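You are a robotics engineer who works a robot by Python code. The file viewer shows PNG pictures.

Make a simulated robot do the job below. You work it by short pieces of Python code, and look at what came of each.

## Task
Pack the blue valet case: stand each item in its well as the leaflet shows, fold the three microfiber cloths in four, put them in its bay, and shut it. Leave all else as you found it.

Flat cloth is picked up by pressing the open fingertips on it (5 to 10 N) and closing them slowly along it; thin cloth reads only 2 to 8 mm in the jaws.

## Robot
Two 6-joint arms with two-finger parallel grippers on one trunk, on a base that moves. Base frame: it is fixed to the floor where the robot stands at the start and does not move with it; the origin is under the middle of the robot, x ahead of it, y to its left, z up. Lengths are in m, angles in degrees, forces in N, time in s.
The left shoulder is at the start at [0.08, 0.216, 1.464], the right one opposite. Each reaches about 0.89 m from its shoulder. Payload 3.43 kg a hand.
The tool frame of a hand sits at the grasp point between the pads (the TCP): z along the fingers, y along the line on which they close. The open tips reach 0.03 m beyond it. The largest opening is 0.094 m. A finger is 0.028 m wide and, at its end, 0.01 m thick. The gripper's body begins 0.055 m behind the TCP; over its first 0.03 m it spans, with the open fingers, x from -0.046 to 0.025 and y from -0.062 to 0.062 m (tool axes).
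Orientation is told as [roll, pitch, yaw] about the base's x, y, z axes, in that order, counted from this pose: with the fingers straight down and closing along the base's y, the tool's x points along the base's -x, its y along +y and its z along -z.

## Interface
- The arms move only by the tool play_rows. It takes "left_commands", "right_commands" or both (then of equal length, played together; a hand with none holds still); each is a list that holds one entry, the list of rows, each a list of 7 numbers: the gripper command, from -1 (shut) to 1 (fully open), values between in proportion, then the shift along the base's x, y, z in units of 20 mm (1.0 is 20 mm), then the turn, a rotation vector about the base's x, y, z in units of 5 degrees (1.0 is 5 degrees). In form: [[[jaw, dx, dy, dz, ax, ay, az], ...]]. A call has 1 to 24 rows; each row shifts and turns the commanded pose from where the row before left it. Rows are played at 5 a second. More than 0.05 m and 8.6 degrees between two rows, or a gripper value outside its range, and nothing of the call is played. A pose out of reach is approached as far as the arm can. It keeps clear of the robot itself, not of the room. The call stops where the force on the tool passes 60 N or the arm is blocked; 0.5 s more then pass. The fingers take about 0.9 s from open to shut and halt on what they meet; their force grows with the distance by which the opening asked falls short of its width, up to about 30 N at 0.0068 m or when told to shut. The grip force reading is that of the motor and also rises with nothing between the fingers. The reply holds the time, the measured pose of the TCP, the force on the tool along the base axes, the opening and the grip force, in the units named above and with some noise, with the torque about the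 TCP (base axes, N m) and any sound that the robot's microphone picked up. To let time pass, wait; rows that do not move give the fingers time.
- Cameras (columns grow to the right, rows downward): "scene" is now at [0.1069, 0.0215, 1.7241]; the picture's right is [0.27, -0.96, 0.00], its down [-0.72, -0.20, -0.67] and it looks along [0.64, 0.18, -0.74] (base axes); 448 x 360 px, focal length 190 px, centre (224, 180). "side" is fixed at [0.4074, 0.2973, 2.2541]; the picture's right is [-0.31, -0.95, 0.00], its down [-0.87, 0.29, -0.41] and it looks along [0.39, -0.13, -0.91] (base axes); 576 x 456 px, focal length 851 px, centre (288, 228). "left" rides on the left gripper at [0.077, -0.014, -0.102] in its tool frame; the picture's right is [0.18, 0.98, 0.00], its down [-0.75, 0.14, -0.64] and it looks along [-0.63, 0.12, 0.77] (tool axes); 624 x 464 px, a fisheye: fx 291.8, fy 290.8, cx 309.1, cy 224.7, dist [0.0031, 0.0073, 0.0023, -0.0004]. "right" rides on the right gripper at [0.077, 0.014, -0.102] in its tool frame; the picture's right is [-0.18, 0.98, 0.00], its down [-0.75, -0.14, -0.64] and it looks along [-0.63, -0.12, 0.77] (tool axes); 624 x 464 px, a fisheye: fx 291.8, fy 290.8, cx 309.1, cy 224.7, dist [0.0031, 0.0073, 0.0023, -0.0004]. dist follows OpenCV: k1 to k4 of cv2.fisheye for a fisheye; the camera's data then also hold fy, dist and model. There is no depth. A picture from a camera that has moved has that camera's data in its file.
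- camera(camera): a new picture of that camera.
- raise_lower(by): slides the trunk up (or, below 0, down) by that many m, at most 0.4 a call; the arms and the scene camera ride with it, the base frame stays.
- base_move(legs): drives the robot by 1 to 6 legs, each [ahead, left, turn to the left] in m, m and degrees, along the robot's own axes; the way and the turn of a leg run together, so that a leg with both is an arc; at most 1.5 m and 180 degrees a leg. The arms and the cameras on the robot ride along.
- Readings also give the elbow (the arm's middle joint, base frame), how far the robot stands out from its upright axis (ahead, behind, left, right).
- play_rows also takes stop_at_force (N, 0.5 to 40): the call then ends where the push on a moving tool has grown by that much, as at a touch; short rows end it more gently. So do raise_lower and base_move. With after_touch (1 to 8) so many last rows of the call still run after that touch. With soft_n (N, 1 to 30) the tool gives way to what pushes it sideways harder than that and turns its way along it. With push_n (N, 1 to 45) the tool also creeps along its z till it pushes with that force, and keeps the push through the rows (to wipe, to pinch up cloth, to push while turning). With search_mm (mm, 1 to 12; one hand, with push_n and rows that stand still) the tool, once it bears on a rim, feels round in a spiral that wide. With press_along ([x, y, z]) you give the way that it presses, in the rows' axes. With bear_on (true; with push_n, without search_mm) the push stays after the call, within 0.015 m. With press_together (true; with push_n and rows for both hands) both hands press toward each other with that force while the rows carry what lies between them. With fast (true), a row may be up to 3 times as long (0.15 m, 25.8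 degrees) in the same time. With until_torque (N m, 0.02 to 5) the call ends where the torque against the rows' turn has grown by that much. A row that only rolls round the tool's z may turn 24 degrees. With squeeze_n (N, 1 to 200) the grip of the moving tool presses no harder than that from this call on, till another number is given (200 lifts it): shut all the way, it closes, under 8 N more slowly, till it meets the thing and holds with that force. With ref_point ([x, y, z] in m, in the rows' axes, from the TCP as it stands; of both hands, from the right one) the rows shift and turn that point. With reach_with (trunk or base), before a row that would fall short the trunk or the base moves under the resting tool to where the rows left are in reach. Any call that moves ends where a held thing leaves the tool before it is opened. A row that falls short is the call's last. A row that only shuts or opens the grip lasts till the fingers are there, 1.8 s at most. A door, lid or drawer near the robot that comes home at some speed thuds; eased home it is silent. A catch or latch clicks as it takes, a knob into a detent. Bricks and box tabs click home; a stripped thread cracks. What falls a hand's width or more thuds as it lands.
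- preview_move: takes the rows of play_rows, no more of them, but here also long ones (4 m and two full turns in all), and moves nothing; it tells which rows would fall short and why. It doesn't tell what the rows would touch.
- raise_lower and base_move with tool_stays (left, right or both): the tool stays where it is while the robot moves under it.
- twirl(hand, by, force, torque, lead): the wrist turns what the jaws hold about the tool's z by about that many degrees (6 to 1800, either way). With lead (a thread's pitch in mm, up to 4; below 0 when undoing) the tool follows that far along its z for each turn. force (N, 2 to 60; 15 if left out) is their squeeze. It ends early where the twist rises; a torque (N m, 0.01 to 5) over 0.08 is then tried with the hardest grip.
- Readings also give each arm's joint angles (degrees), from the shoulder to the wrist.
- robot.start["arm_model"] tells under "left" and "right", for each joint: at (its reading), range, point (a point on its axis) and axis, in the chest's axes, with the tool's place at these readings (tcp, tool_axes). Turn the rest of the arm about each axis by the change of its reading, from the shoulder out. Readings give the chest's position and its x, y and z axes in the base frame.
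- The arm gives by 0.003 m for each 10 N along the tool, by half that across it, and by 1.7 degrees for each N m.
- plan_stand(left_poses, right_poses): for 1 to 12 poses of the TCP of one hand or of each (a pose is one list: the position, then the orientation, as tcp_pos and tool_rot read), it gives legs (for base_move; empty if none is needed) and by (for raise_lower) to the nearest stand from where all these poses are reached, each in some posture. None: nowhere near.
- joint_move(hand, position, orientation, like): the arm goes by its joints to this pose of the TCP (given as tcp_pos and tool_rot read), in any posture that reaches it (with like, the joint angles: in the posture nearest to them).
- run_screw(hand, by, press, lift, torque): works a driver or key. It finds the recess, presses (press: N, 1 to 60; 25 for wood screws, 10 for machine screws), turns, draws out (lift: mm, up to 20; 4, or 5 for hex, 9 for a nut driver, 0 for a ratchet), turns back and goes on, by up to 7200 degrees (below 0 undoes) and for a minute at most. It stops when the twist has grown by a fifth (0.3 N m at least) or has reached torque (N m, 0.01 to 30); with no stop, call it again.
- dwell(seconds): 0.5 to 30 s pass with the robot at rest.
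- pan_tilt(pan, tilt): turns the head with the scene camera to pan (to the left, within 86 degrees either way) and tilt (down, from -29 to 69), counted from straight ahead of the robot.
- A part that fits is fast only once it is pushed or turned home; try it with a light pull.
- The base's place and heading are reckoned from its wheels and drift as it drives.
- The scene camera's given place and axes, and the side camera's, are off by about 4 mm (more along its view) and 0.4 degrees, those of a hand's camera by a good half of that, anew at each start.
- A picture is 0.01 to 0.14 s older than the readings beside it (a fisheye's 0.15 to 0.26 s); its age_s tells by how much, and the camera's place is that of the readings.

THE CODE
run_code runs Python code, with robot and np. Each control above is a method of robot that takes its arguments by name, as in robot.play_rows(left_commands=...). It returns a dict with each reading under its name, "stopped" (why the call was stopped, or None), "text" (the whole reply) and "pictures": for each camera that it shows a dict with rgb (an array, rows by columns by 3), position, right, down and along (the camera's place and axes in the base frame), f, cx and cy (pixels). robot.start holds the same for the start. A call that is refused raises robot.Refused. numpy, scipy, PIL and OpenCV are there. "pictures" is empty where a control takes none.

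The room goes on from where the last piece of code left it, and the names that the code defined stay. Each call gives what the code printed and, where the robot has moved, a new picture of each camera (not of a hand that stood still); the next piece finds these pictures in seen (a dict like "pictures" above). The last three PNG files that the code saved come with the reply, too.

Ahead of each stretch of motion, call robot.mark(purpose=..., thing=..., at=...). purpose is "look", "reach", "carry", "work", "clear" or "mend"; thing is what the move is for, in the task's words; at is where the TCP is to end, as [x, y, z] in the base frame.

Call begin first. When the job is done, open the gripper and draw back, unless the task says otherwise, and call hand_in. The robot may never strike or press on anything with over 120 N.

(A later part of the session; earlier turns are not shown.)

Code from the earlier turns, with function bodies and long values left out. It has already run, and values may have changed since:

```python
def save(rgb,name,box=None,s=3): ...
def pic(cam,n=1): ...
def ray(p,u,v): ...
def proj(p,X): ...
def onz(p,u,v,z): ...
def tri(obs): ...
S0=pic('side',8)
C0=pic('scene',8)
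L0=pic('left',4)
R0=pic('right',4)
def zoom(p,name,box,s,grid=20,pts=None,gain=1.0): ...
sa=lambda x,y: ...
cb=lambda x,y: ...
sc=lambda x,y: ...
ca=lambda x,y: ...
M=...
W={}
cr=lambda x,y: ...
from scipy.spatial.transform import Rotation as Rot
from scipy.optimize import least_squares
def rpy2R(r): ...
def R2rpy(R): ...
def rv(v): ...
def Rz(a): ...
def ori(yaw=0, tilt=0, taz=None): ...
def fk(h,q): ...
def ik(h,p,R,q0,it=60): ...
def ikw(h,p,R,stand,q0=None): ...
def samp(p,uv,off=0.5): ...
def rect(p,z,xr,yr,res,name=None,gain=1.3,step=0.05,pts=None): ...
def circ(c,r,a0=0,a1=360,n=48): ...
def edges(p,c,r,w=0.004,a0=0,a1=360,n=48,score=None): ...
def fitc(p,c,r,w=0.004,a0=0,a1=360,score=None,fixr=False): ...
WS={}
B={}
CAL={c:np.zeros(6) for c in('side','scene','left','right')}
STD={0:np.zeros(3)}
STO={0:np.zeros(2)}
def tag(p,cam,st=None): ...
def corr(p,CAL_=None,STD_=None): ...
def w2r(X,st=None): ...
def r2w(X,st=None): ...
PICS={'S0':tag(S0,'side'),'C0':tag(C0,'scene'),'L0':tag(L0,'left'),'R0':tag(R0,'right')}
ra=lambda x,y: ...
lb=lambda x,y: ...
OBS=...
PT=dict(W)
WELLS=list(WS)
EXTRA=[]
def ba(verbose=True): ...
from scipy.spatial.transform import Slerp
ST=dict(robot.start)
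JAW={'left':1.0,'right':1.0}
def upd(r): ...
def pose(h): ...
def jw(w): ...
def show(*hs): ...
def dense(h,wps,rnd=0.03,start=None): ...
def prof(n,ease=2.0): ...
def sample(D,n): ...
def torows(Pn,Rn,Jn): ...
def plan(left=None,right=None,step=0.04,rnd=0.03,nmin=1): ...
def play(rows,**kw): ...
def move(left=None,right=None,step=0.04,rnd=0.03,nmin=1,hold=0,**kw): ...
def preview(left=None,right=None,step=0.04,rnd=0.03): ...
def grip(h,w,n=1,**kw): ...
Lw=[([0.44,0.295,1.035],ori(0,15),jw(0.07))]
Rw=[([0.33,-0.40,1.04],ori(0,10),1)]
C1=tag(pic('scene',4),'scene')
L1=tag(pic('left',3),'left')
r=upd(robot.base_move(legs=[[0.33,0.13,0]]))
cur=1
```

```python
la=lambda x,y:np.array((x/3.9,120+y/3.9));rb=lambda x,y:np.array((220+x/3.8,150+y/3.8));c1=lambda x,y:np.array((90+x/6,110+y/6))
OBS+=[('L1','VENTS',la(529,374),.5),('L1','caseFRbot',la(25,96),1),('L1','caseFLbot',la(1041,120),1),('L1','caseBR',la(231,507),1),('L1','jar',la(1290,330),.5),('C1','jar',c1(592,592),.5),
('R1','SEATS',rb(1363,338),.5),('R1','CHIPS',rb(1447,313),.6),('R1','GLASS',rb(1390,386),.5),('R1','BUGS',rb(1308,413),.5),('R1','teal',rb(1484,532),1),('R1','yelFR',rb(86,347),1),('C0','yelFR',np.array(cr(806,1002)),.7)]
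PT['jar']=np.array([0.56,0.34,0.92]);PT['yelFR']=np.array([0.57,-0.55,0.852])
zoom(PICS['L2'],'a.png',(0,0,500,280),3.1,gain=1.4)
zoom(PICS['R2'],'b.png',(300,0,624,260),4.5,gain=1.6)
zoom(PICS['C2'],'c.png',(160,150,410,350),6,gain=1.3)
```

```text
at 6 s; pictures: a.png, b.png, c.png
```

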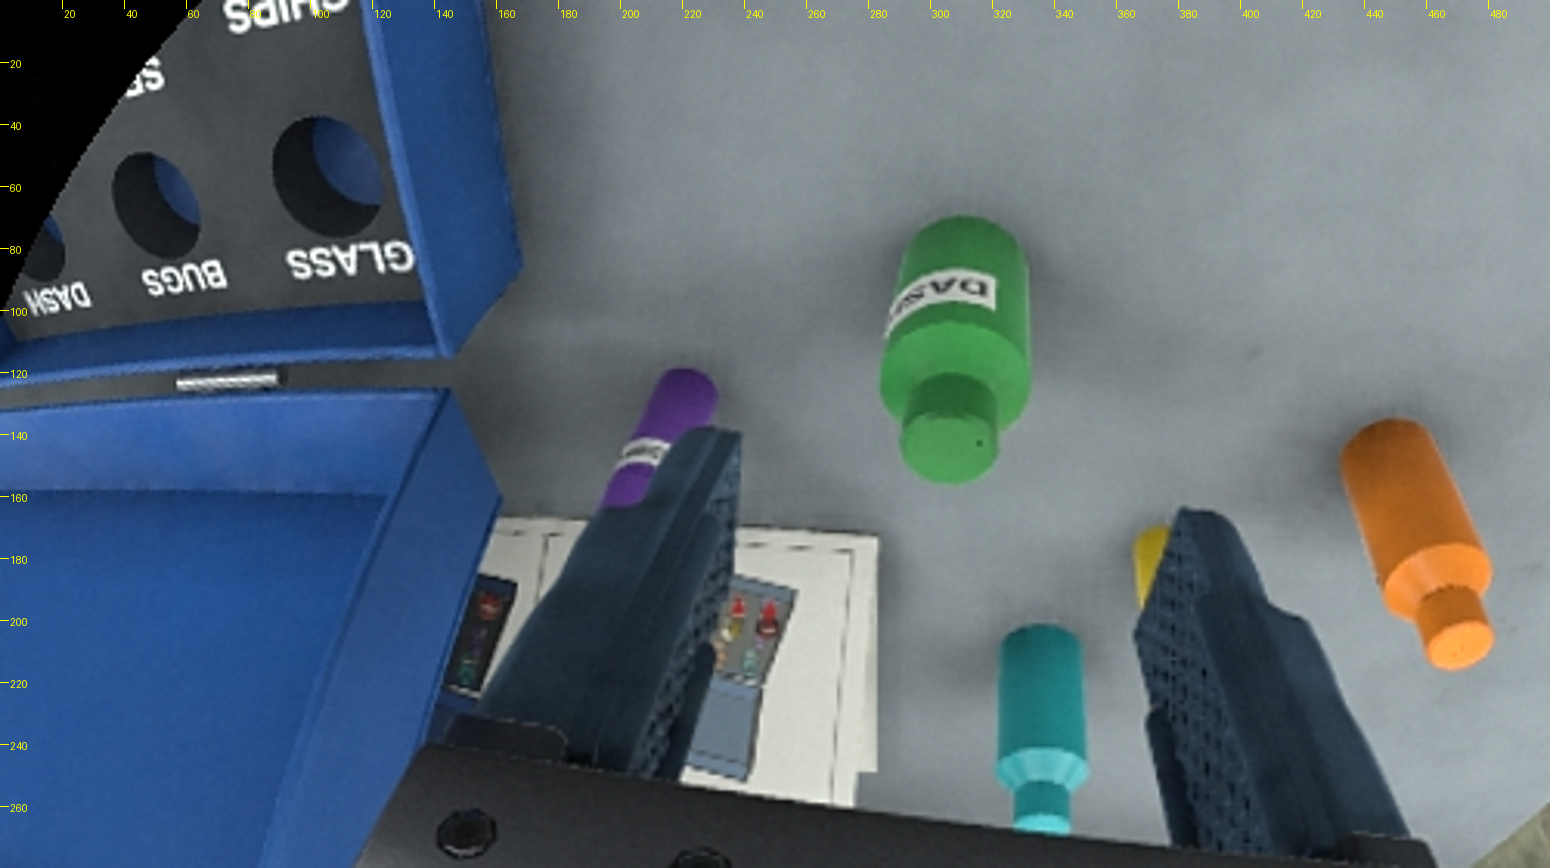

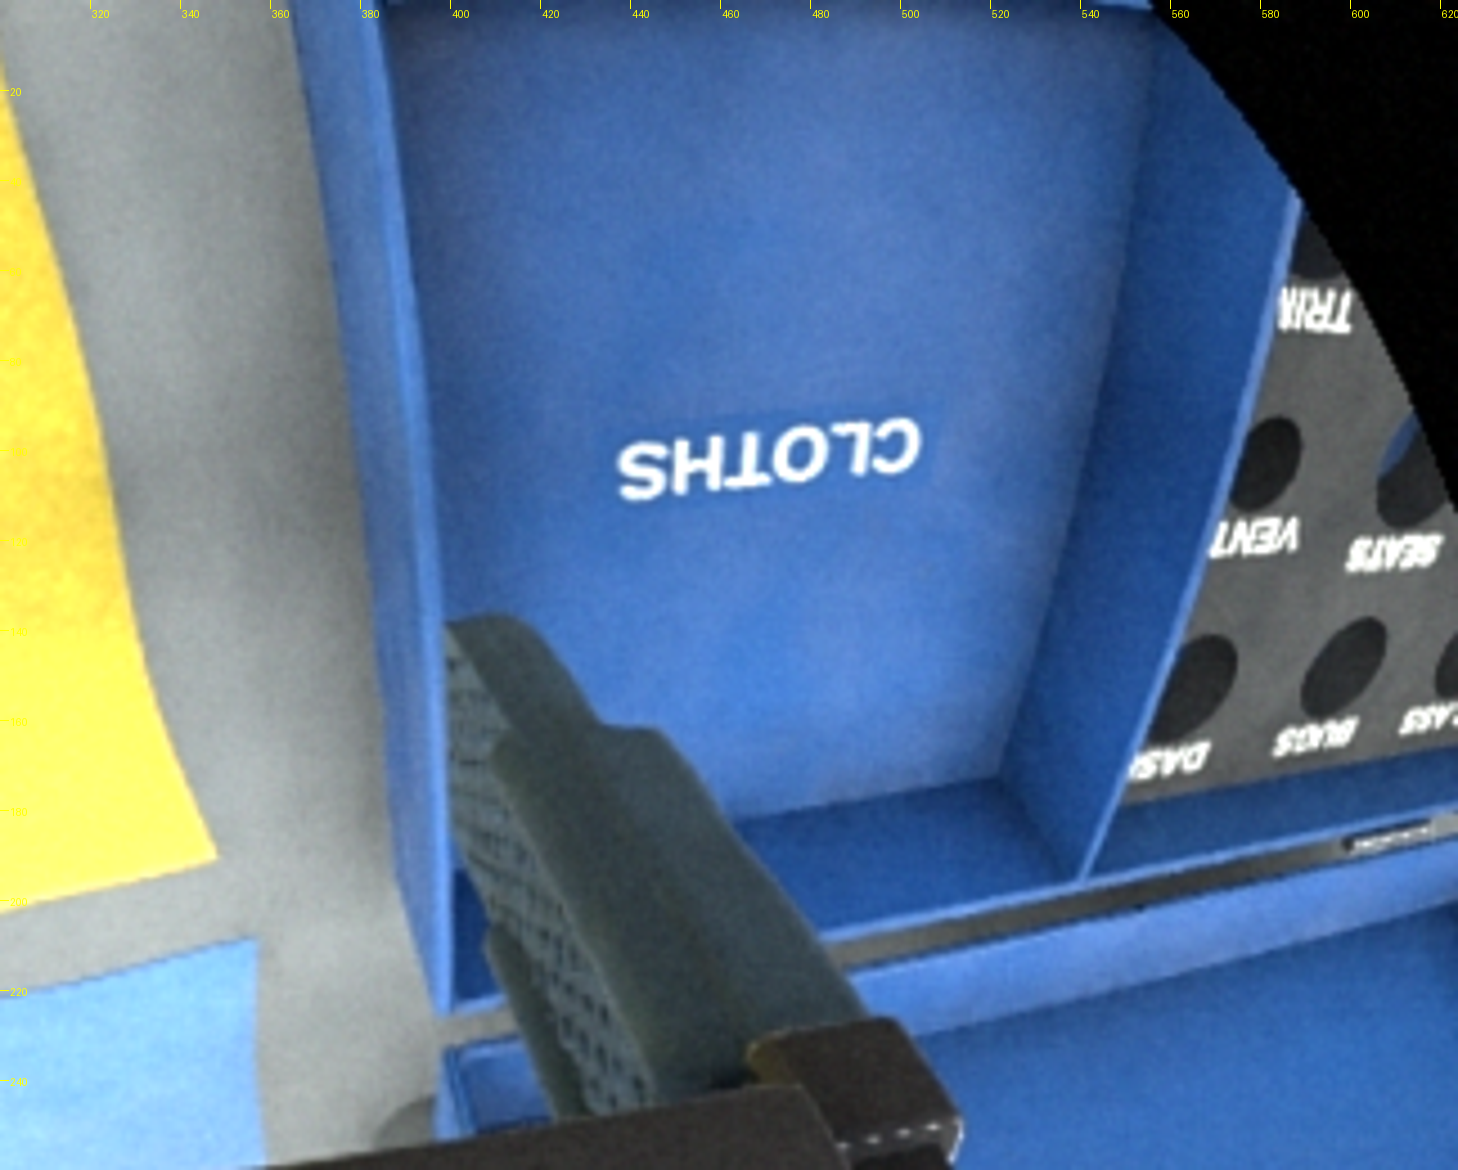

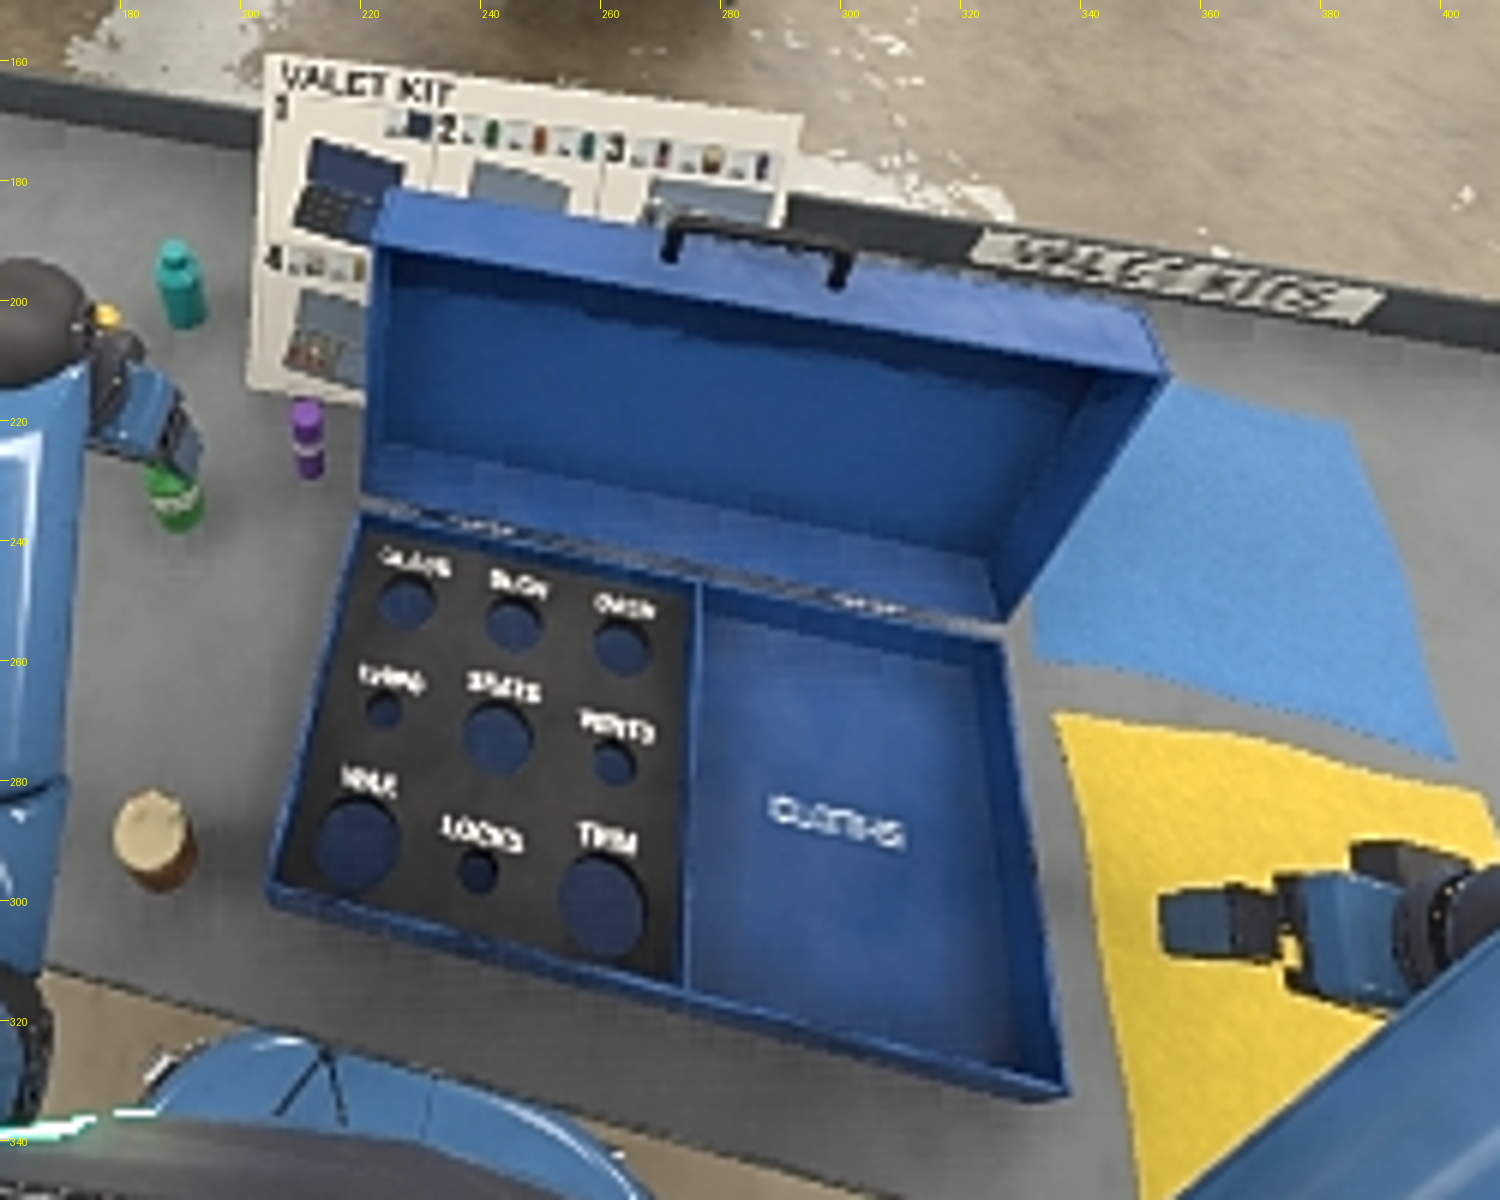

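```python
l2=lambda x,y:np.array((x/3.1,y/3.1));r2=lambda x,y:np.array((300+x/4.5,y/4.5));c2=lambda x,y:np.array((160+x/6,150+y/6))
OBS+=[('L2','GLASS',l2(329,177),.7),('L2','BUGS',l2(156,205),.7),('L2','green',l2(949,447),.5),('L2','orange',l2(1457,644),.5),('L2','leafBL',l2(878,537),1),('L2','caseBL',l2(453,358),1),
('R2','BUGS',r2(1344,667),.6),('R2','yelBL',r2(218,858),.8),('R2','bluFL',r2(256,936),.8),('R2','caseBR',r2(441,1014),.8),('R2','yelFR',np.array((54.,79.5)),1.5)]
for k,q in dict(GLASS=(407,601),BUGS=(515,625),DASH=(622,649),CHIPS=(384,710),SEATS=(498,737),VENTS=(615,763),WAX=(358,843),LOCKS=(478,872),TRIM=(603,904),jar=(151,831),teal=(175,250),yellow=(107,315),purple=(307,410),yelBL=(1053,712),bluFL=(1039,658),caseFR=(1071,1095),leafBL=(247,388),leafTL=(265,54),leafTR=(803,115),lidTR=(1170,378),lidTLb=(389,186)).items():
    OBS.append(('C2',k,c2(*q),.5))
ba()
WR={'GLASS':.0215,'BUGS':.0215,'DASH':.0215,'CHIPS':.0135,'LOCKS':.0135,'SEATS':.0245,'VENTS':.0155,'TRIM':.029,'WAX':.029}
def addc(pn,k,r,w=0.003,sig=0.3,**kw):
    p=corr(PICS[pn]);c,r,E,e=fitc(p,PT[k],r,w,**kw);print(pn,k,'d',((c-PT[k])*1000).round(1),'dia',round(2*r,4),'err',round(e,5))
    OBS[:]=[o for o in OBS if not(o[0]==pn and o[1]==k)];OBS.append((pn,k,proj(p,c),sig));return proj(p,E)
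E=[addc('L2','GLASS',.0215),addc('L2','BUGS',.0215),addc('L2','green',.011,0.002),addc('L2','orange',.011,0.002)];addc('R2','BUGS',.0215);addc('L1','jar',.021);addc('L0','LOCKS',.0135)
ba()
for k in PT:print(k,PT[k],w2r(PT[k]))
p=corr(PICS['L2'])
for k in('green','orange','teal'):E+=[proj(p,circ([*PT[k][:2],z],0.019)) for z in(0.851,0.918)]
zoom(PICS['L2'],'a.png',(0,0,500,280),3.1,gain=1.4,pts=np.concatenate(E))
```

```text
S0 rms 0.26 []
C0 rms 0.19 []
R0 rms 0.42 []
L0 rms 0.22 []
L1 rms 0.25 []
C1 rms 0.43 []
R1 rms 0.41 []
L2 rms 0.25 []
R2 rms 0.27 []
C2 rms 0.27 []
side [-0.2  0.7 -3.9] [-0.15 -0.01  0.13]
scene [1.2 0.5 1.2] [ 0.64 -0.01 -0.05]
left [1.5 3.  0.9] [-0.01  0.03  0.02]
right [-1.5 -0.1  3.8] [-0.05  0.17  0.13]
stand 1 [1.8 0.2] 0.02
L2 GLASS d [ 0.4 -1.1  0. ] dia 0.0432 err 0.00016
L2 BUGS d [ 0.4 -1.2  0. ] dia 0.0432 err 0.00022
L2 green d [ 0.2 -0.1  0. ] dia 0.0236 err 0.00028
L2 orange d [0.5 1.7 0. ] dia 0.024 err 0.00035
R2 BUGS d [1.5 1.8 0. ] dia 0.0425 err 0.00065
L1 jar d [1.3 0.1 0. ] dia 0.0454 err 0.00029
L0 LOCKS d [ 0.8 -0.3  0. ] dia 0.0271 err 0.00026
S0 rms 0.27 [('caseFRbot', array([-1.8,  0.4]))]
C0 rms 0.18 []
R0 rms 0.42 []
L0 rms 0.22 []
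L1 rms 0.16 []
C1 rms 0.4 []
R1 rms 0.44 []
L2 rms 0.16 []
R2 rms 0.28 []
C2 rms 0.27 []
side [-0.   1.  -3.8] [-0.15 -0.03  0.06]
scene [1.3 0.2 1.4] [ 0.63 -0.03 -0.09]
left [1.8 2.8 1.6] [-0.03 -0.03  0.01]
right [-1.7 -0.2  3.6] [-0.14  0.22  0.09]
stand 1 [1.2 0.3] 0.01
caseBL [0.83   0.2757 0.9069] [0.8288 0.2753 0.9069]
caseBR [ 0.8552 -0.1914  0.907 ] [ 0.854  -0.1918  0.907 ]
caseFR [ 0.5979 -0.2056  0.907 ] [ 0.5966 -0.206   0.907 ]
caseFRbot [ 0.5989 -0.2082  0.8509] [ 0.5976 -0.2086  0.8509]
lidTL [0.8808 0.2754 1.1666] [0.8797 0.275  1.1666]
lidTR [ 0.908  -0.1884  1.1646] [ 0.9068 -0.1888  1.1646]
lidTLb [0.9379 0.2821 1.1582] [0.9367 0.2816 1.1582]
lidTRb [ 0.9631 -0.1858  1.1566] [ 0.9618 -0.1862  1.1566]
hL [0.9183 0.0975 1.1663] [0.917  0.0971 1.1663]
hR [ 0.9225 -0.002   1.1688] [ 0.9213 -0.0024  1.1688]
hLt [0.9215 0.0977 1.1932] [0.9203 0.0973 1.1932]
hRt [ 0.9274 -0.0006  1.1972] [ 0.9261 -0.001   1.1972]
GLASS [0.7809 0.2242 0.8802] [0.7797 0.2239 0.8802]
BUGS [0.7855 0.1443 0.8802] [0.7842 0.1439 0.8802]
DASH [0.7898 0.0644 0.8802] [0.7886 0.064  0.8802]
CHIPS [0.7009 0.2199 0.8802] [0.6997 0.2196 0.8802]
SEATS [0.7055 0.1399 0.8801] [0.7043 0.1395 0.8801]
VENTS [0.71   0.0599 0.8802] [0.7087 0.0595 0.8802]
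LOCKS [0.6214 0.1353 0.8802] [0.6202 0.1349 0.8802]
TRIM [0.6254 0.0555 0.8802] [0.6242 0.0551 0.8802]
yelBL [ 0.8387 -0.2449  0.8513] [ 0.8374 -0.2453  0.8513]
bluFL [ 0.8747 -0.2366  0.8517] [ 0.8734 -0.237   0.8517]
teal [1.0008 0.496  0.9436] [0.9997 0.4956 0.9436]
yellow [0.9202 0.5273 0.9395] [0.919  0.5269 0.9395]
orange [0.8504 0.5982 0.9436] [0.8493 0.5978 0.9436]
green [0.8144 0.4255 0.9435] [0.8132 0.4251 0.9435]
purple [0.8788 0.3348 0.9399] [0.8776 0.3344 0.9399]
leafBL [0.9389 0.4118 0.8534] [0.9377 0.4113 0.8534]
leafTL [1.0903 0.4274 1.1132] [1.0891 0.4269 1.1132]
leafTR [1.1287 0.0077 1.1154] [1.1275 0.0073 1.1154]
WAX [0.6165 0.2154 0.8802] [0.6153 0.215  0.8802]
caseFLbot [0.5716 0.2622 0.8516] [0.5704 0.2619 0.8516]
jar [0.5816 0.3409 0.913 ] [0.5804 0.3405 0.913 ]
yelFR [ 0.5791 -0.5459  0.8485] [ 0.5777 -0.5462  0.8485]
at 6 s; pictures: a.png
```

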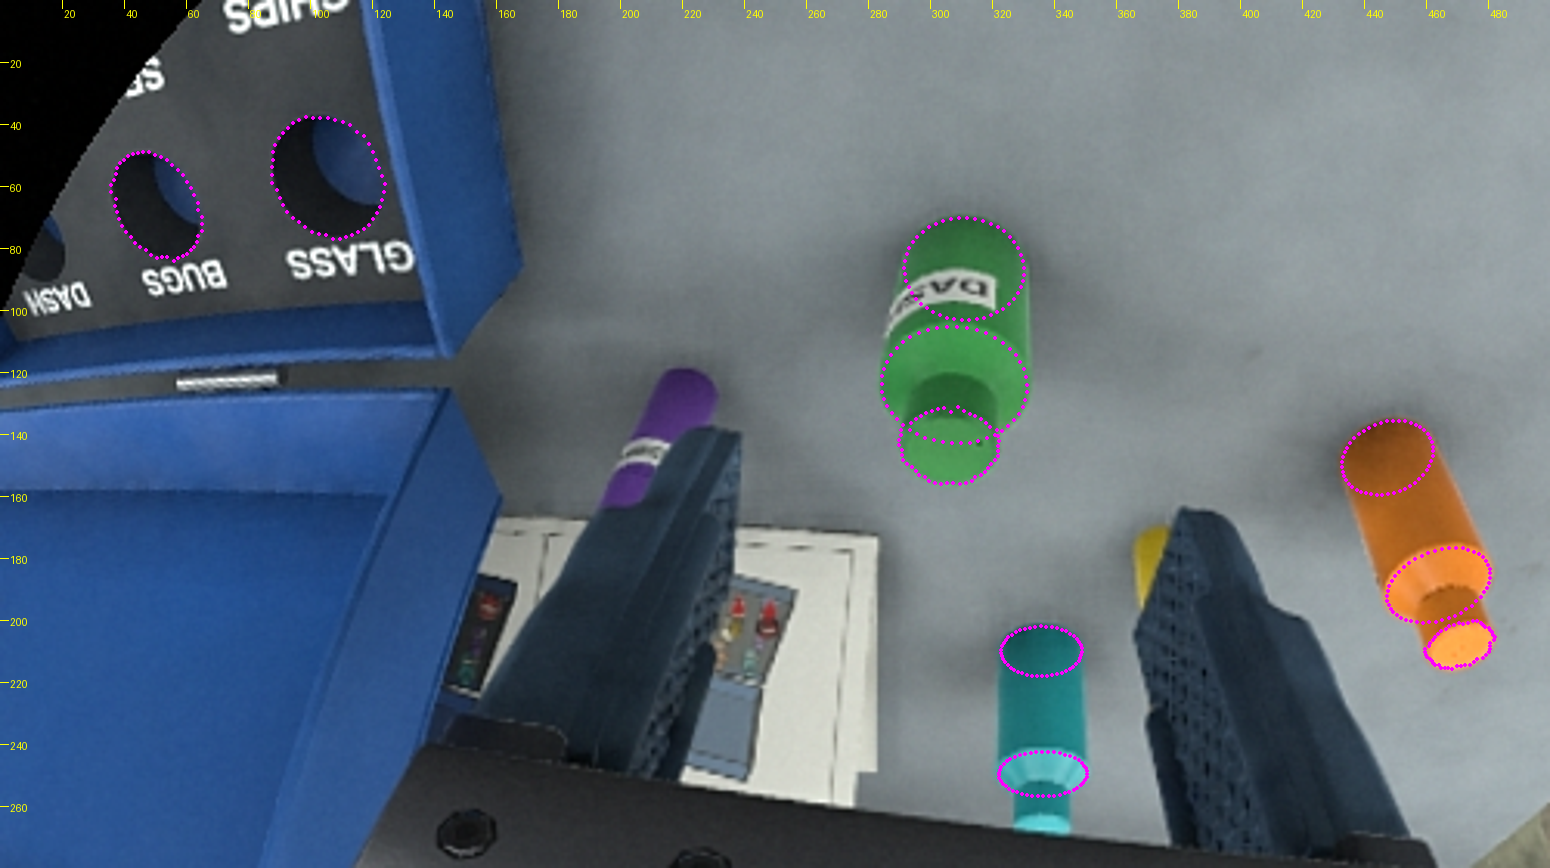

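```python
def toolcam(p,h):
    # corrected camera expressed in the tool frame (pose as now read)
    q=corr(dict(p,st=0));t,R=pose(h);q=dict(q)
    q['position']=R.T@(q['position']-t)
    for k in('right','down','along'):q[k]=R.T@q[k]
    return q
TL=toolcam(PICS['L2'],'left');TR=toolcam(PICS['R2'],'right')
print(TL['position'],TR['position'])
for q in((239.0,139.2),(381,163.9),l2(1136,634)):print(onz(TL,*q,0.03))
zoom(PICS['L2'],'a.png',(200,125,420,235),7,grid=10,gain=1.6)
zoom(PICS['R2'],'b.png',(190,125,440,235),6,grid=10,gain=1.6)
```

```text
[ 0.0746 -0.0116 -0.102 ] [ 0.0753  0.0126 -0.1007]
[ 0.0137 -0.0355  0.03  ]
[0.0131 0.0376 0.03  ]
[-0.0136  0.0377  0.03  ]
at 6 s; pictures: a.png, b.png
```

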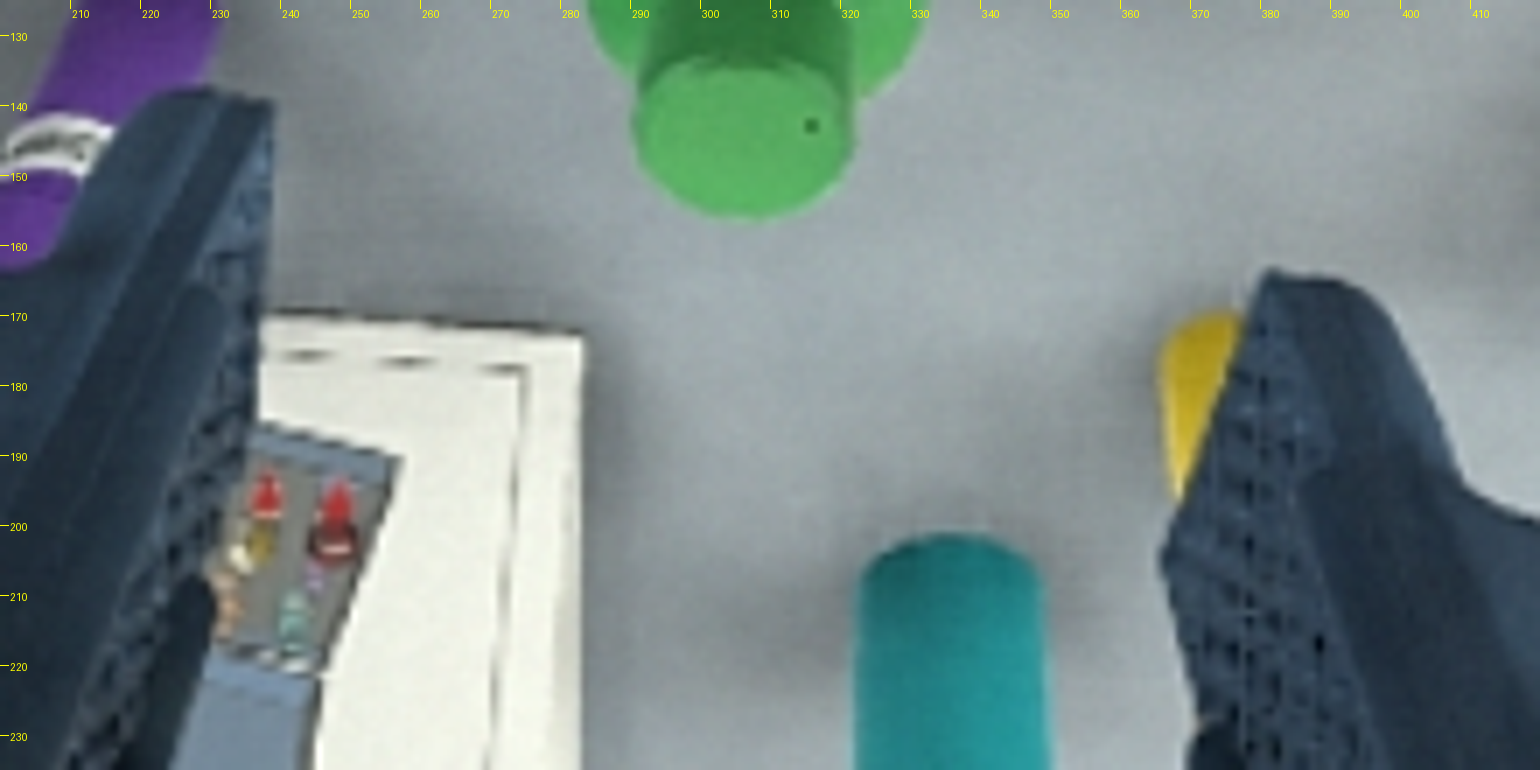

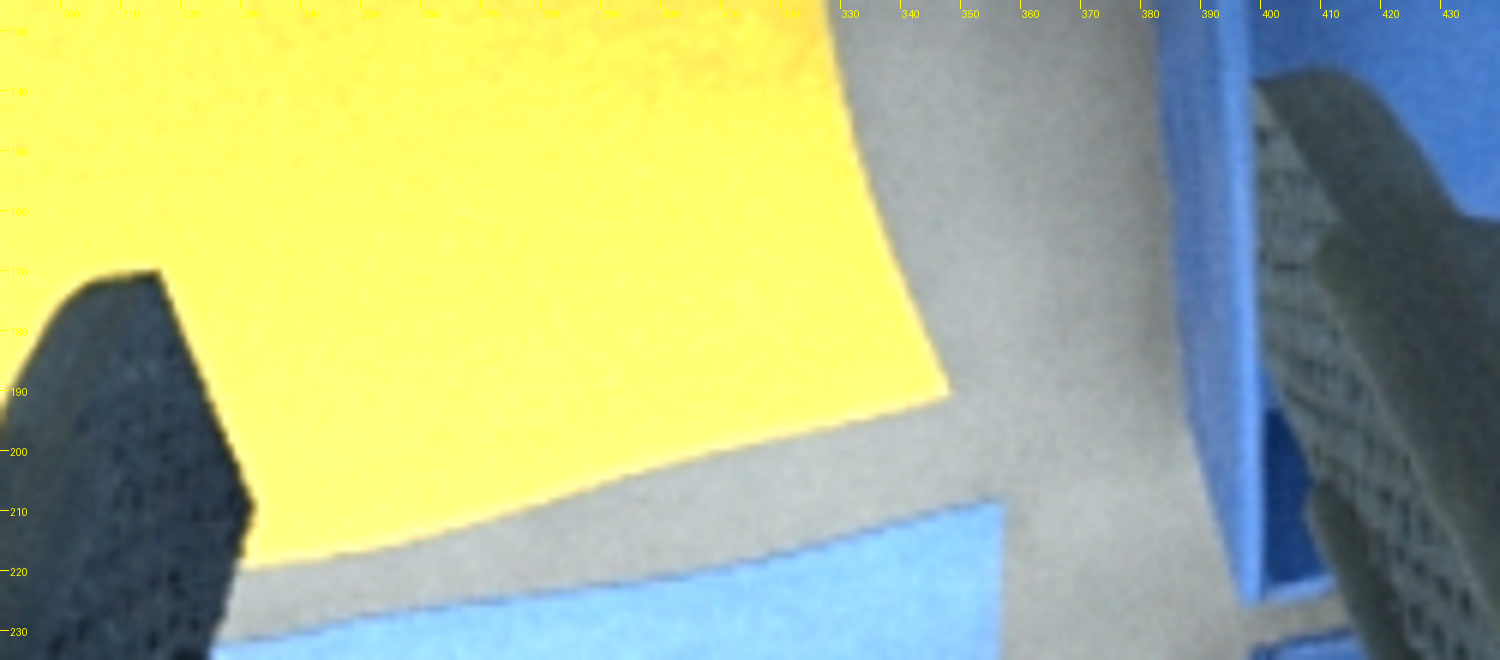

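```python
TP={'L2':pose('left'),'R2':pose('right')}
def tcam(pn,C):
    q=corr(dict(PICS[pn],st=0),C);t,R=TP[pn];q['position']=R.T@(q['position']-t)
    for k in('right','down','along'):q[k]=R.T@q[k]
    return q
def fsym(Pn,C,S):
    r=[]
    for pn,a,b,c in(('L2',(239.0,139.2),(381.2,163.3),(365.8,204.5)),('R2',(398.7,138.2),(216.6,169.8),(232.5,209.3))):
        q=tcam(pn,C);A,B_,C_=[onz(q,*u,0.03) for u in(a,b,c)]
        r+=[(A[1]+B_[1])/2/0.0003,(B_[0]+C_[0])/2/0.0008]
    return np.array(r)
print(fsym(PT,CAL,STD));EXTRA.append(fsym);ba();print(fsym(PT,CAL,STD))
ZT=0.851
def gpose(k,h,R,lead=0.012):
    p=w2r(np.r_[PT[k][:2],ZT+h]);d=R[:,2]*lead;d[2]=0;return p-d
Rg=ori(0,15);g=gpose('green',0.067,Rg);print(g,w2r(PT['DASH']))
robot.mark(purpose='reach',thing='green DASH bottle',at=list(g))
move([(g-Rg[:,2]*0.05,Rg),(g,Rg)],step=0.03);show('left')
grip('left',0,squeeze_n=20);show('left')
PICS['L3']=tag(pic('left',3),'left');TP['L3']=pose('left')
```

```text
[ 3.5477 -0.1772 -1.4371 -0.057 ]
S0 rms 0.28 [('caseFRbot', array([-1.9,  0.4]))]
C0 rms 0.18 []
R0 rms 0.49 []
L0 rms 0.22 []
L1 rms 0.17 []
C1 rms 0.41 []
R1 rms 0.47 []
L2 rms 0.17 []
R2 rms 0.29 []
C2 rms 0.27 []
side [ 0.3  1.1 -1.6] [-0.18 -0.    0.04]
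scene [1.6 0.4 2.6] [ 0.6  -0.02 -0.09]
left [0.8 2.5 1.6] [-0.02 -0.04  0.  ]
right [-1.3 -0.3  3.7] [-0.13  0.2   0.1 ]
stand 1 [ 0.5 -0.1] 0.02
[ 0.1537  0.0206 -0.1023 -0.0601]
[0.8099 0.4241 0.918 ] [0.7883 0.0636 0.8805]
t 7.1 stopped None base [0.3347, 0.1289, -0.1] chest [0.3338, 0.1299, 1.4641]
  left [0.8108, 0.425, 0.9169] [0.1, -14.8, -0.3] F [1.1, -0.9, 0.7] T [0.23, 0.05, 0.12] w 0.071 0.0 q [13.3, -0.5, 0.0, 99.7, 3.3, -84.7, -13.2]
t 9.2 stopped None base [0.3347, 0.1289, -0.1] chest [0.3339, 0.1299, 1.4641]
  left [0.8115, 0.4247, 0.9172] [0.1, -14.7, 0.2] F [2.0, -0.6, 0.4] T [0.06, 0.25, 0.04] w 0.0395 17.9 q [13.1, -0.4, 0.0, 99.6, 3.1, -84.8, -12.6]
at 9 s; pictures: scene, left, side
```

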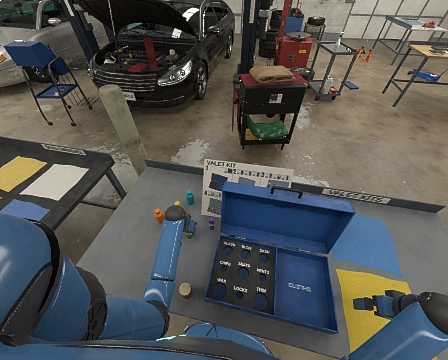

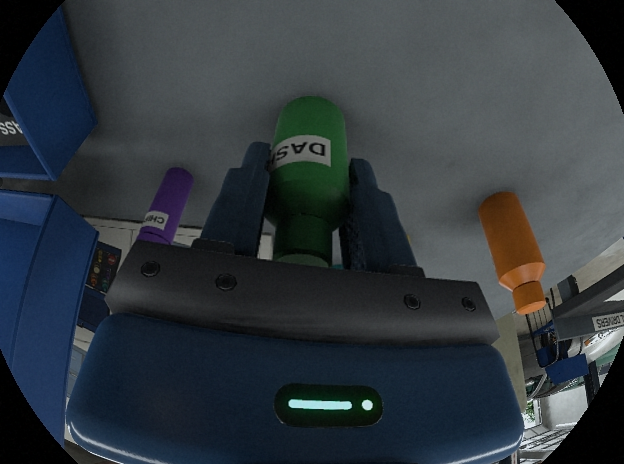

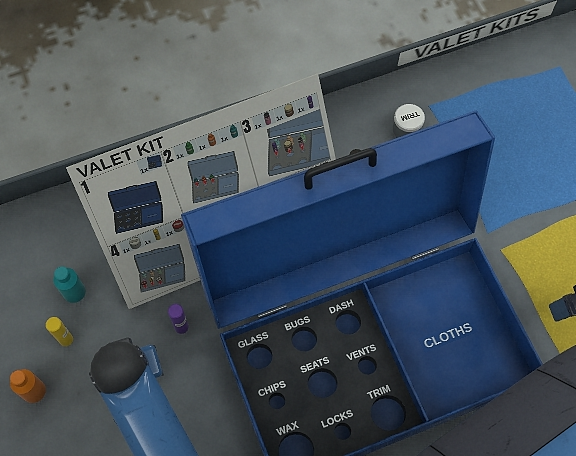

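```python
def rcam(p):  # corrected camera in the robot's (reckoned) frame
    return corr(dict(p,st=0)) if p['cam']!='side' else None
def bottom(p,c,r,az=180,span=75,w=0.004):
    c,r,E,e=fitc(rcam(p),c,r,w,az-span,az+span,fixr=True);return c,E,e
c,E,e=bottom(PICS['L3'],w2r(np.r_[PT['green'][:2],ZT]),0.0195);t,R=TP['L3'];print(c,w2r(PT['green']),e)
HELD=R.T@(c-t);UP=R.T@[0,0,1.];print(HELD,UP)
def over(k,zb,R): return w2r(np.r_[PT[k][:2],zb])-R@HELD
tgt=over('DASH',0.888,Rg);print(tgt)
robot.mark(purpose='carry',thing='green DASH bottle',at=list(over('DASH',0.856,Rg)))
move([(t+[-0.01,0,0.085],Rg),([0.775,0.30,1.005],Rg),([0.778,tgt[1]+0.01,1.0],Rg),(tgt,Rg)],step=0.04,hold=1);show('left')
def chk(h,k,r,az=180,name='a.png',box=(220,20,420,200)):
    p=tag(pic(h,3),h);t,R=pose(h);q=rcam(p)
    c0=t+R@HELD;c,E,e=bottom(p,c0,r,az,w=0.002)
    wc0=w2r(PT[k]);wc,_,E2,e2=fitc(q,wc0,WR[k],0.003,az-70,az+70,fixr=True,score=lambda g,I:np.maximum(g[...,0],0))
    print('bottom',c,'slip',((c-c0)*1000).round(1),round(e,5),'well',wc,'vs model',((wc-wc0)*1000).round(1),round(e2,5),'well-bottom',((wc-c)*1000).round(1))
    zoom(p,name,box,7,gain=1.8,pts=np.r_[proj(q,E[::2]),proj(q,E2[::2])]);return p,c,wc
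p,c,wc=chk('left','DASH',0.0195)
```

```text
[0.8134 0.4247 0.851 ] [0.813  0.4241 0.9436] 0.00011037252389369499
[ 0.015  -0.0001  0.0645] [-0.2538  0.0017 -0.9673]
[0.7861 0.0638 0.9542]
t 12.4 stopped None base [0.3346, 0.129, -0.1] chest [0.3337, 0.1297, 1.4641]
  left [0.7854, 0.0632, 0.954] [-0.1, -15.1, -0.1] F [0.9, -0.8, -0.7] T [0.16, 0.13, 0.02] w 0.0395 17.7 q [-41.3, 11.2, 0.0, 92.0, -9.8, -91.7, 40.1]
bottom [0.7877 0.063  0.8878] slip [-0.1  0.1  0. ] 0.00011 well [0.789  0.064  0.8805] vs model [0.7 0.4 0. ] 0.0001 well-bottom [ 1.3  0.9 -7.3]
at 12 s; pictures: scene, left, side, a.png
```

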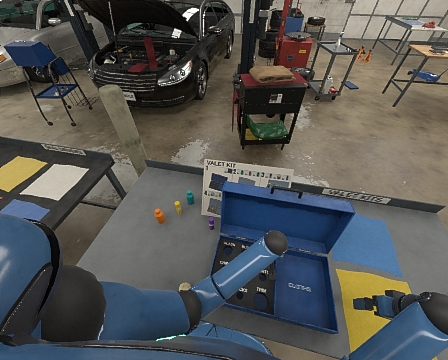

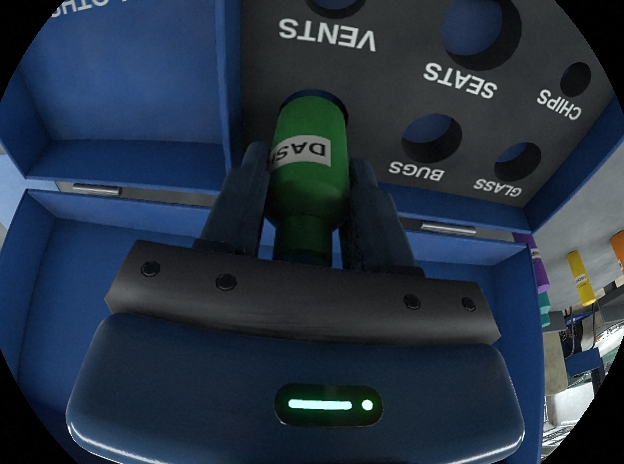

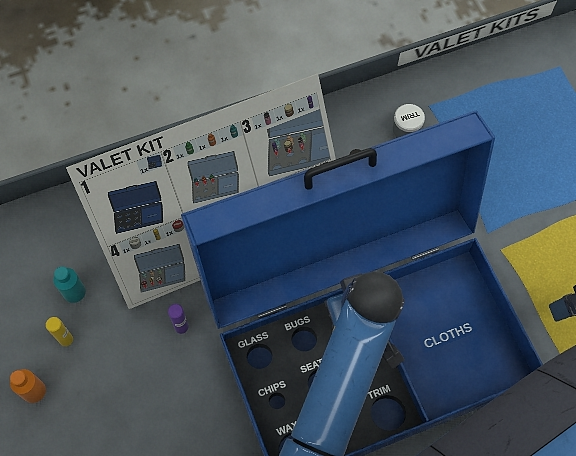

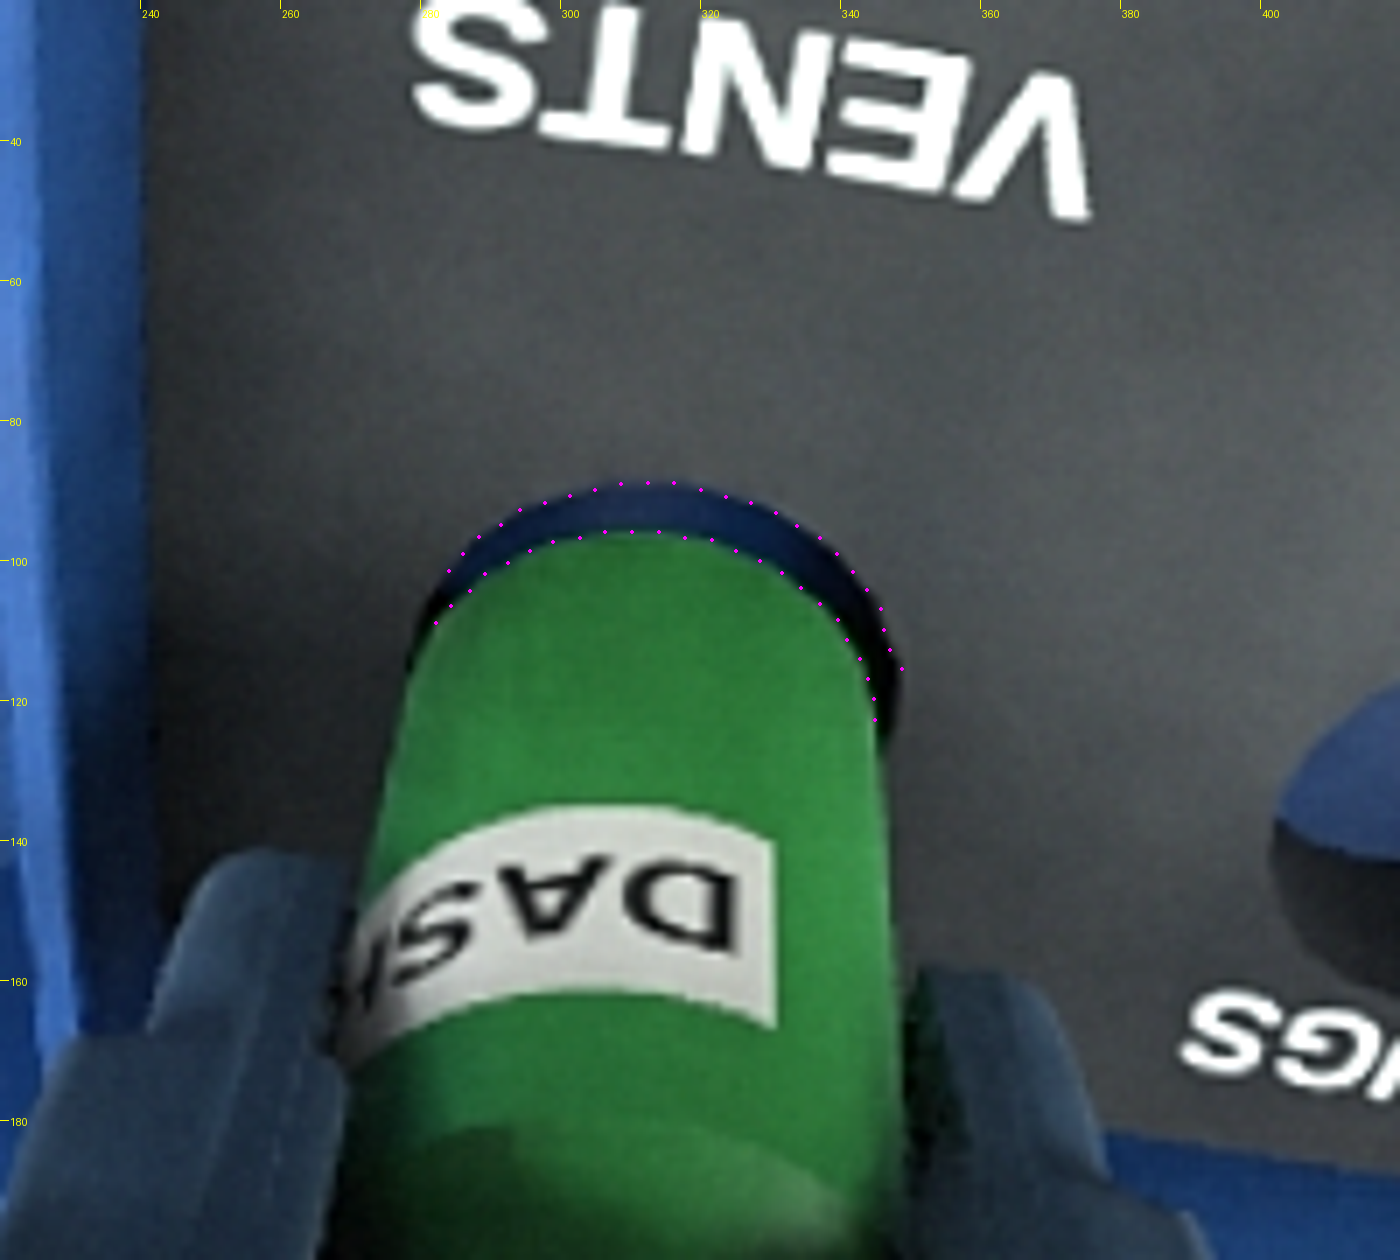

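```python
PICS['L4']=p
def insert(h,d,zb=0.853,F=6):
    t,R=pose(h);b=t+R@HELD;d=np.r_[d[:2],0]
    rows=[[JAW[h],*(d+[0,0,-0.003])/0.02,0,0,0]];dz=b[2]-0.003-zb;n=int(np.ceil(dz/0.005))
    rows+=[[JAW[h],0,0,-dz/n/0.02,0,0,0]]*n
    r=play({h:[[float(x) for x in q] for q in rows]},stop_at_force=F);t,R=pose(h);print('bottom now',t+R@HELD);show(h)
insert('left',wc-c,0.852)
```

```text
STOPPED stopped in row 8 (left hand): the force on the tool changed by as much as was asked; the commanded pose now lies on the row's line, as far along as the tool got
bottom now [0.7896 0.0645 0.8587]
t 14.7 stopped stopped in row 8 (left hand): the force on the tool changed by as much as was asked; the commanded pose now lies on the row's line, as far along as the tool got base [0.3347, 0.1289, -0.1] chest [0.3338, 0.1295, 1.464]
  left [0.7873, 0.0646, 0.9249] [0.0, -15.0, -0.1] F [-0.8, -0.9, 1.6] T [0.39, -0.01, -0.03] w 0.0395 17.8 q [-41.0, 11.0, 0.0, 87.1, -9.9, -86.6, 40.7]
at 15 s; pictures: scene, left, side
```

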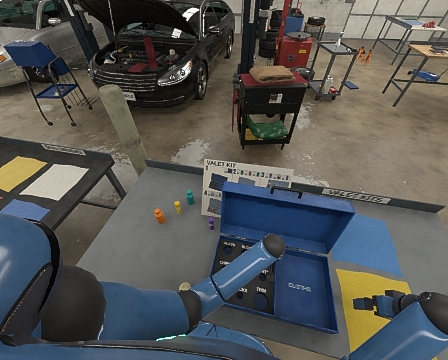

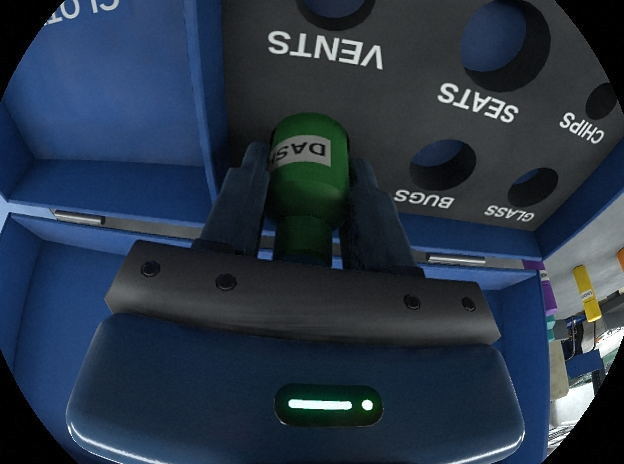

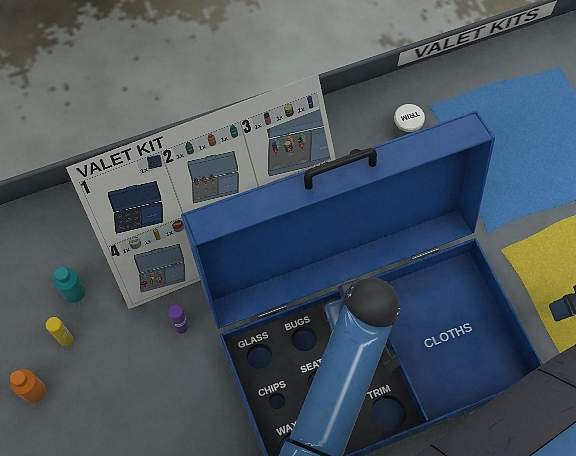

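```python
def release(h,w,thing):
    t,R=pose(h);robot.mark(purpose='clear',thing=thing,at=list(t-R[:,2]*0.08));grip(h,w)
def take(h,k,thing,hh,r,R,via,wopen,sq=20,az=180):
    global HELD
    g=gpose(k,hh,R);robot.mark(purpose='reach',thing=thing,at=list(g))
    rr=move(**{h:via+[(g-R[:,2]*0.075,R,jw(wopen)),(g,R)]},step=0.042);show(h)
    if rr['stopped']:return
    grip(h,0,squeeze_n=sq);show(h);p=tag(pic(h,3),h);t,Rm=pose(h)
    c,E,e=bottom(p,w2r(np.r_[PT[k][:2],ZT]),r,az);HELD=Rm.T@(c-t);print('foot',c,'model',w2r(PT[k]),round(e,5),'HELD',HELD);return p
release('left',0.052,'green DASH bottle');t,R=pose('left')
p=take('left','orange','orange BUGS bottle',0.067,0.0195,Rg,[(t+[-0.015,0,0.09],Rg),([0.765,0.3,1.02],Rg,jw(0.068))],0.068)
```

```text
t 19.6 stopped None base [0.3347, 0.1289, -0.1] chest [0.3337, 0.13, 1.4641]
  left [0.8465, 0.5981, 0.9183] [-0.3, -15.3, -0.1] F [0.8, 0.0, 0.0] T [0.12, 0.1, 0.16] w 0.0675 0.0 q [34.1, 16.1, 0.0, 78.8, 8.8, -82.4, -34.3]
t 21.8 stopped None base [0.3346, 0.1289, -0.1] chest [0.3338, 0.13, 1.4641]
  left [0.8465, 0.5968, 0.9182] [-0.3, -15.2, -0.1] F [0.7, 0.0, -0.1] T [0.15, 0.06, 0.22] w 0.0395 17.6 q [34.0, 16.0, 0.0, 79.0, 8.7, -82.5, -34.1]
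foot [0.8494 0.5968 0.851 ] model [0.849  0.5965 0.9437] 0.00013 HELD [0.0148 0.0003 0.0656]
at 22 s; pictures: scene, left, side
```

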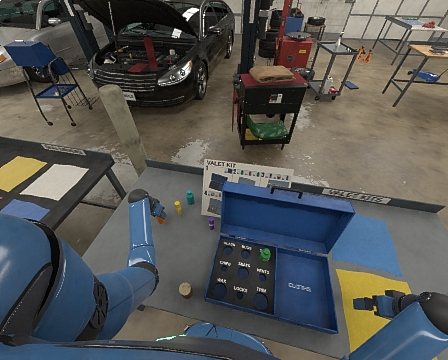

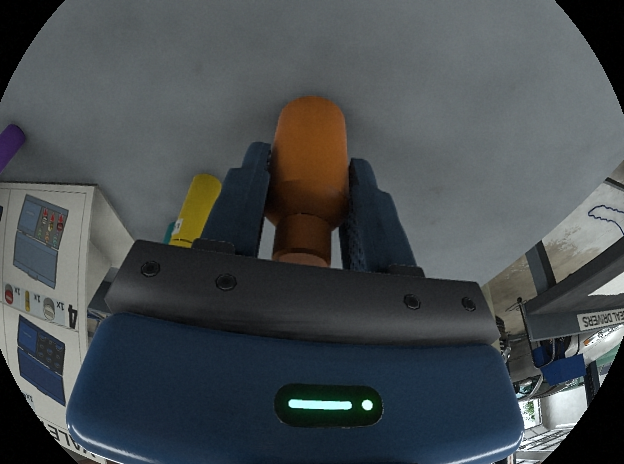

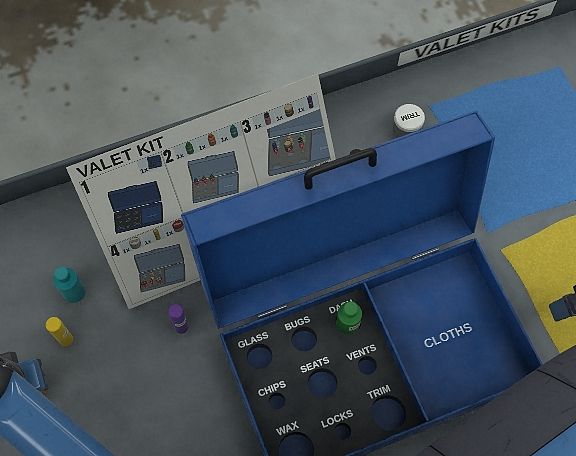

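```python
def carry(h,k,thing,R,via,r,az=180,zh=0.888):
    tgt=over(k,zh,R);robot.mark(purpose='carry',thing=thing,at=list(over(k,0.858,R)))
    rr=move(**{h:via+[(tgt+[0,0,0.045],R),(tgt,R)]},step=0.04,hold=1)
    p,c,wc=chk(h,k,r,az);return p,c,wc,rr['stopped']
t,R=pose('left')
p,c,wc,s=carry('left','BUGS','orange BUGS bottle',Rg,[(t+[-0.015,-0.01,0.07],Rg),([0.78,0.33,1.005],Rg)],0.0195)
if not s and np.linalg.norm((wc-c)[:2])<0.004: insert('left',wc-c,0.854)
```

```text
bottom [0.7839 0.1448 0.888 ] slip [-0.  -0.1  0. ] 0.00012 well [0.7833 0.1451 0.8806] vs model [-0.8  1.6  0. ] 9e-05 well-bottom [-0.6  0.3 -7.4]
STOPPED stopped in row 8 (left hand): the force on the tool changed by as much as was asked; the commanded pose now lies on the row's line, as far along as the tool got
bottom now [0.7838 0.1444 0.859 ]
t 27.6 stopped stopped in row 8 (left hand): the force on the tool changed by as much as was asked; the commanded pose now lies on the row's line, as far along as the tool got base [0.3347, 0.1289, -0.1] chest [0.3339, 0.1295, 1.464]
  left [0.781, 0.1437, 0.9262] [0.4, -15.1, -0.3] F [0.2, -1.0, -0.4] T [0.21, 0.02, 0.05] w 0.0395 17.1 q [-32.7, 2.6, 0.0, 97.7, -8.4, -87.7, 32.1]
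at 28 s; pictures: scene, left, side, a.png
```

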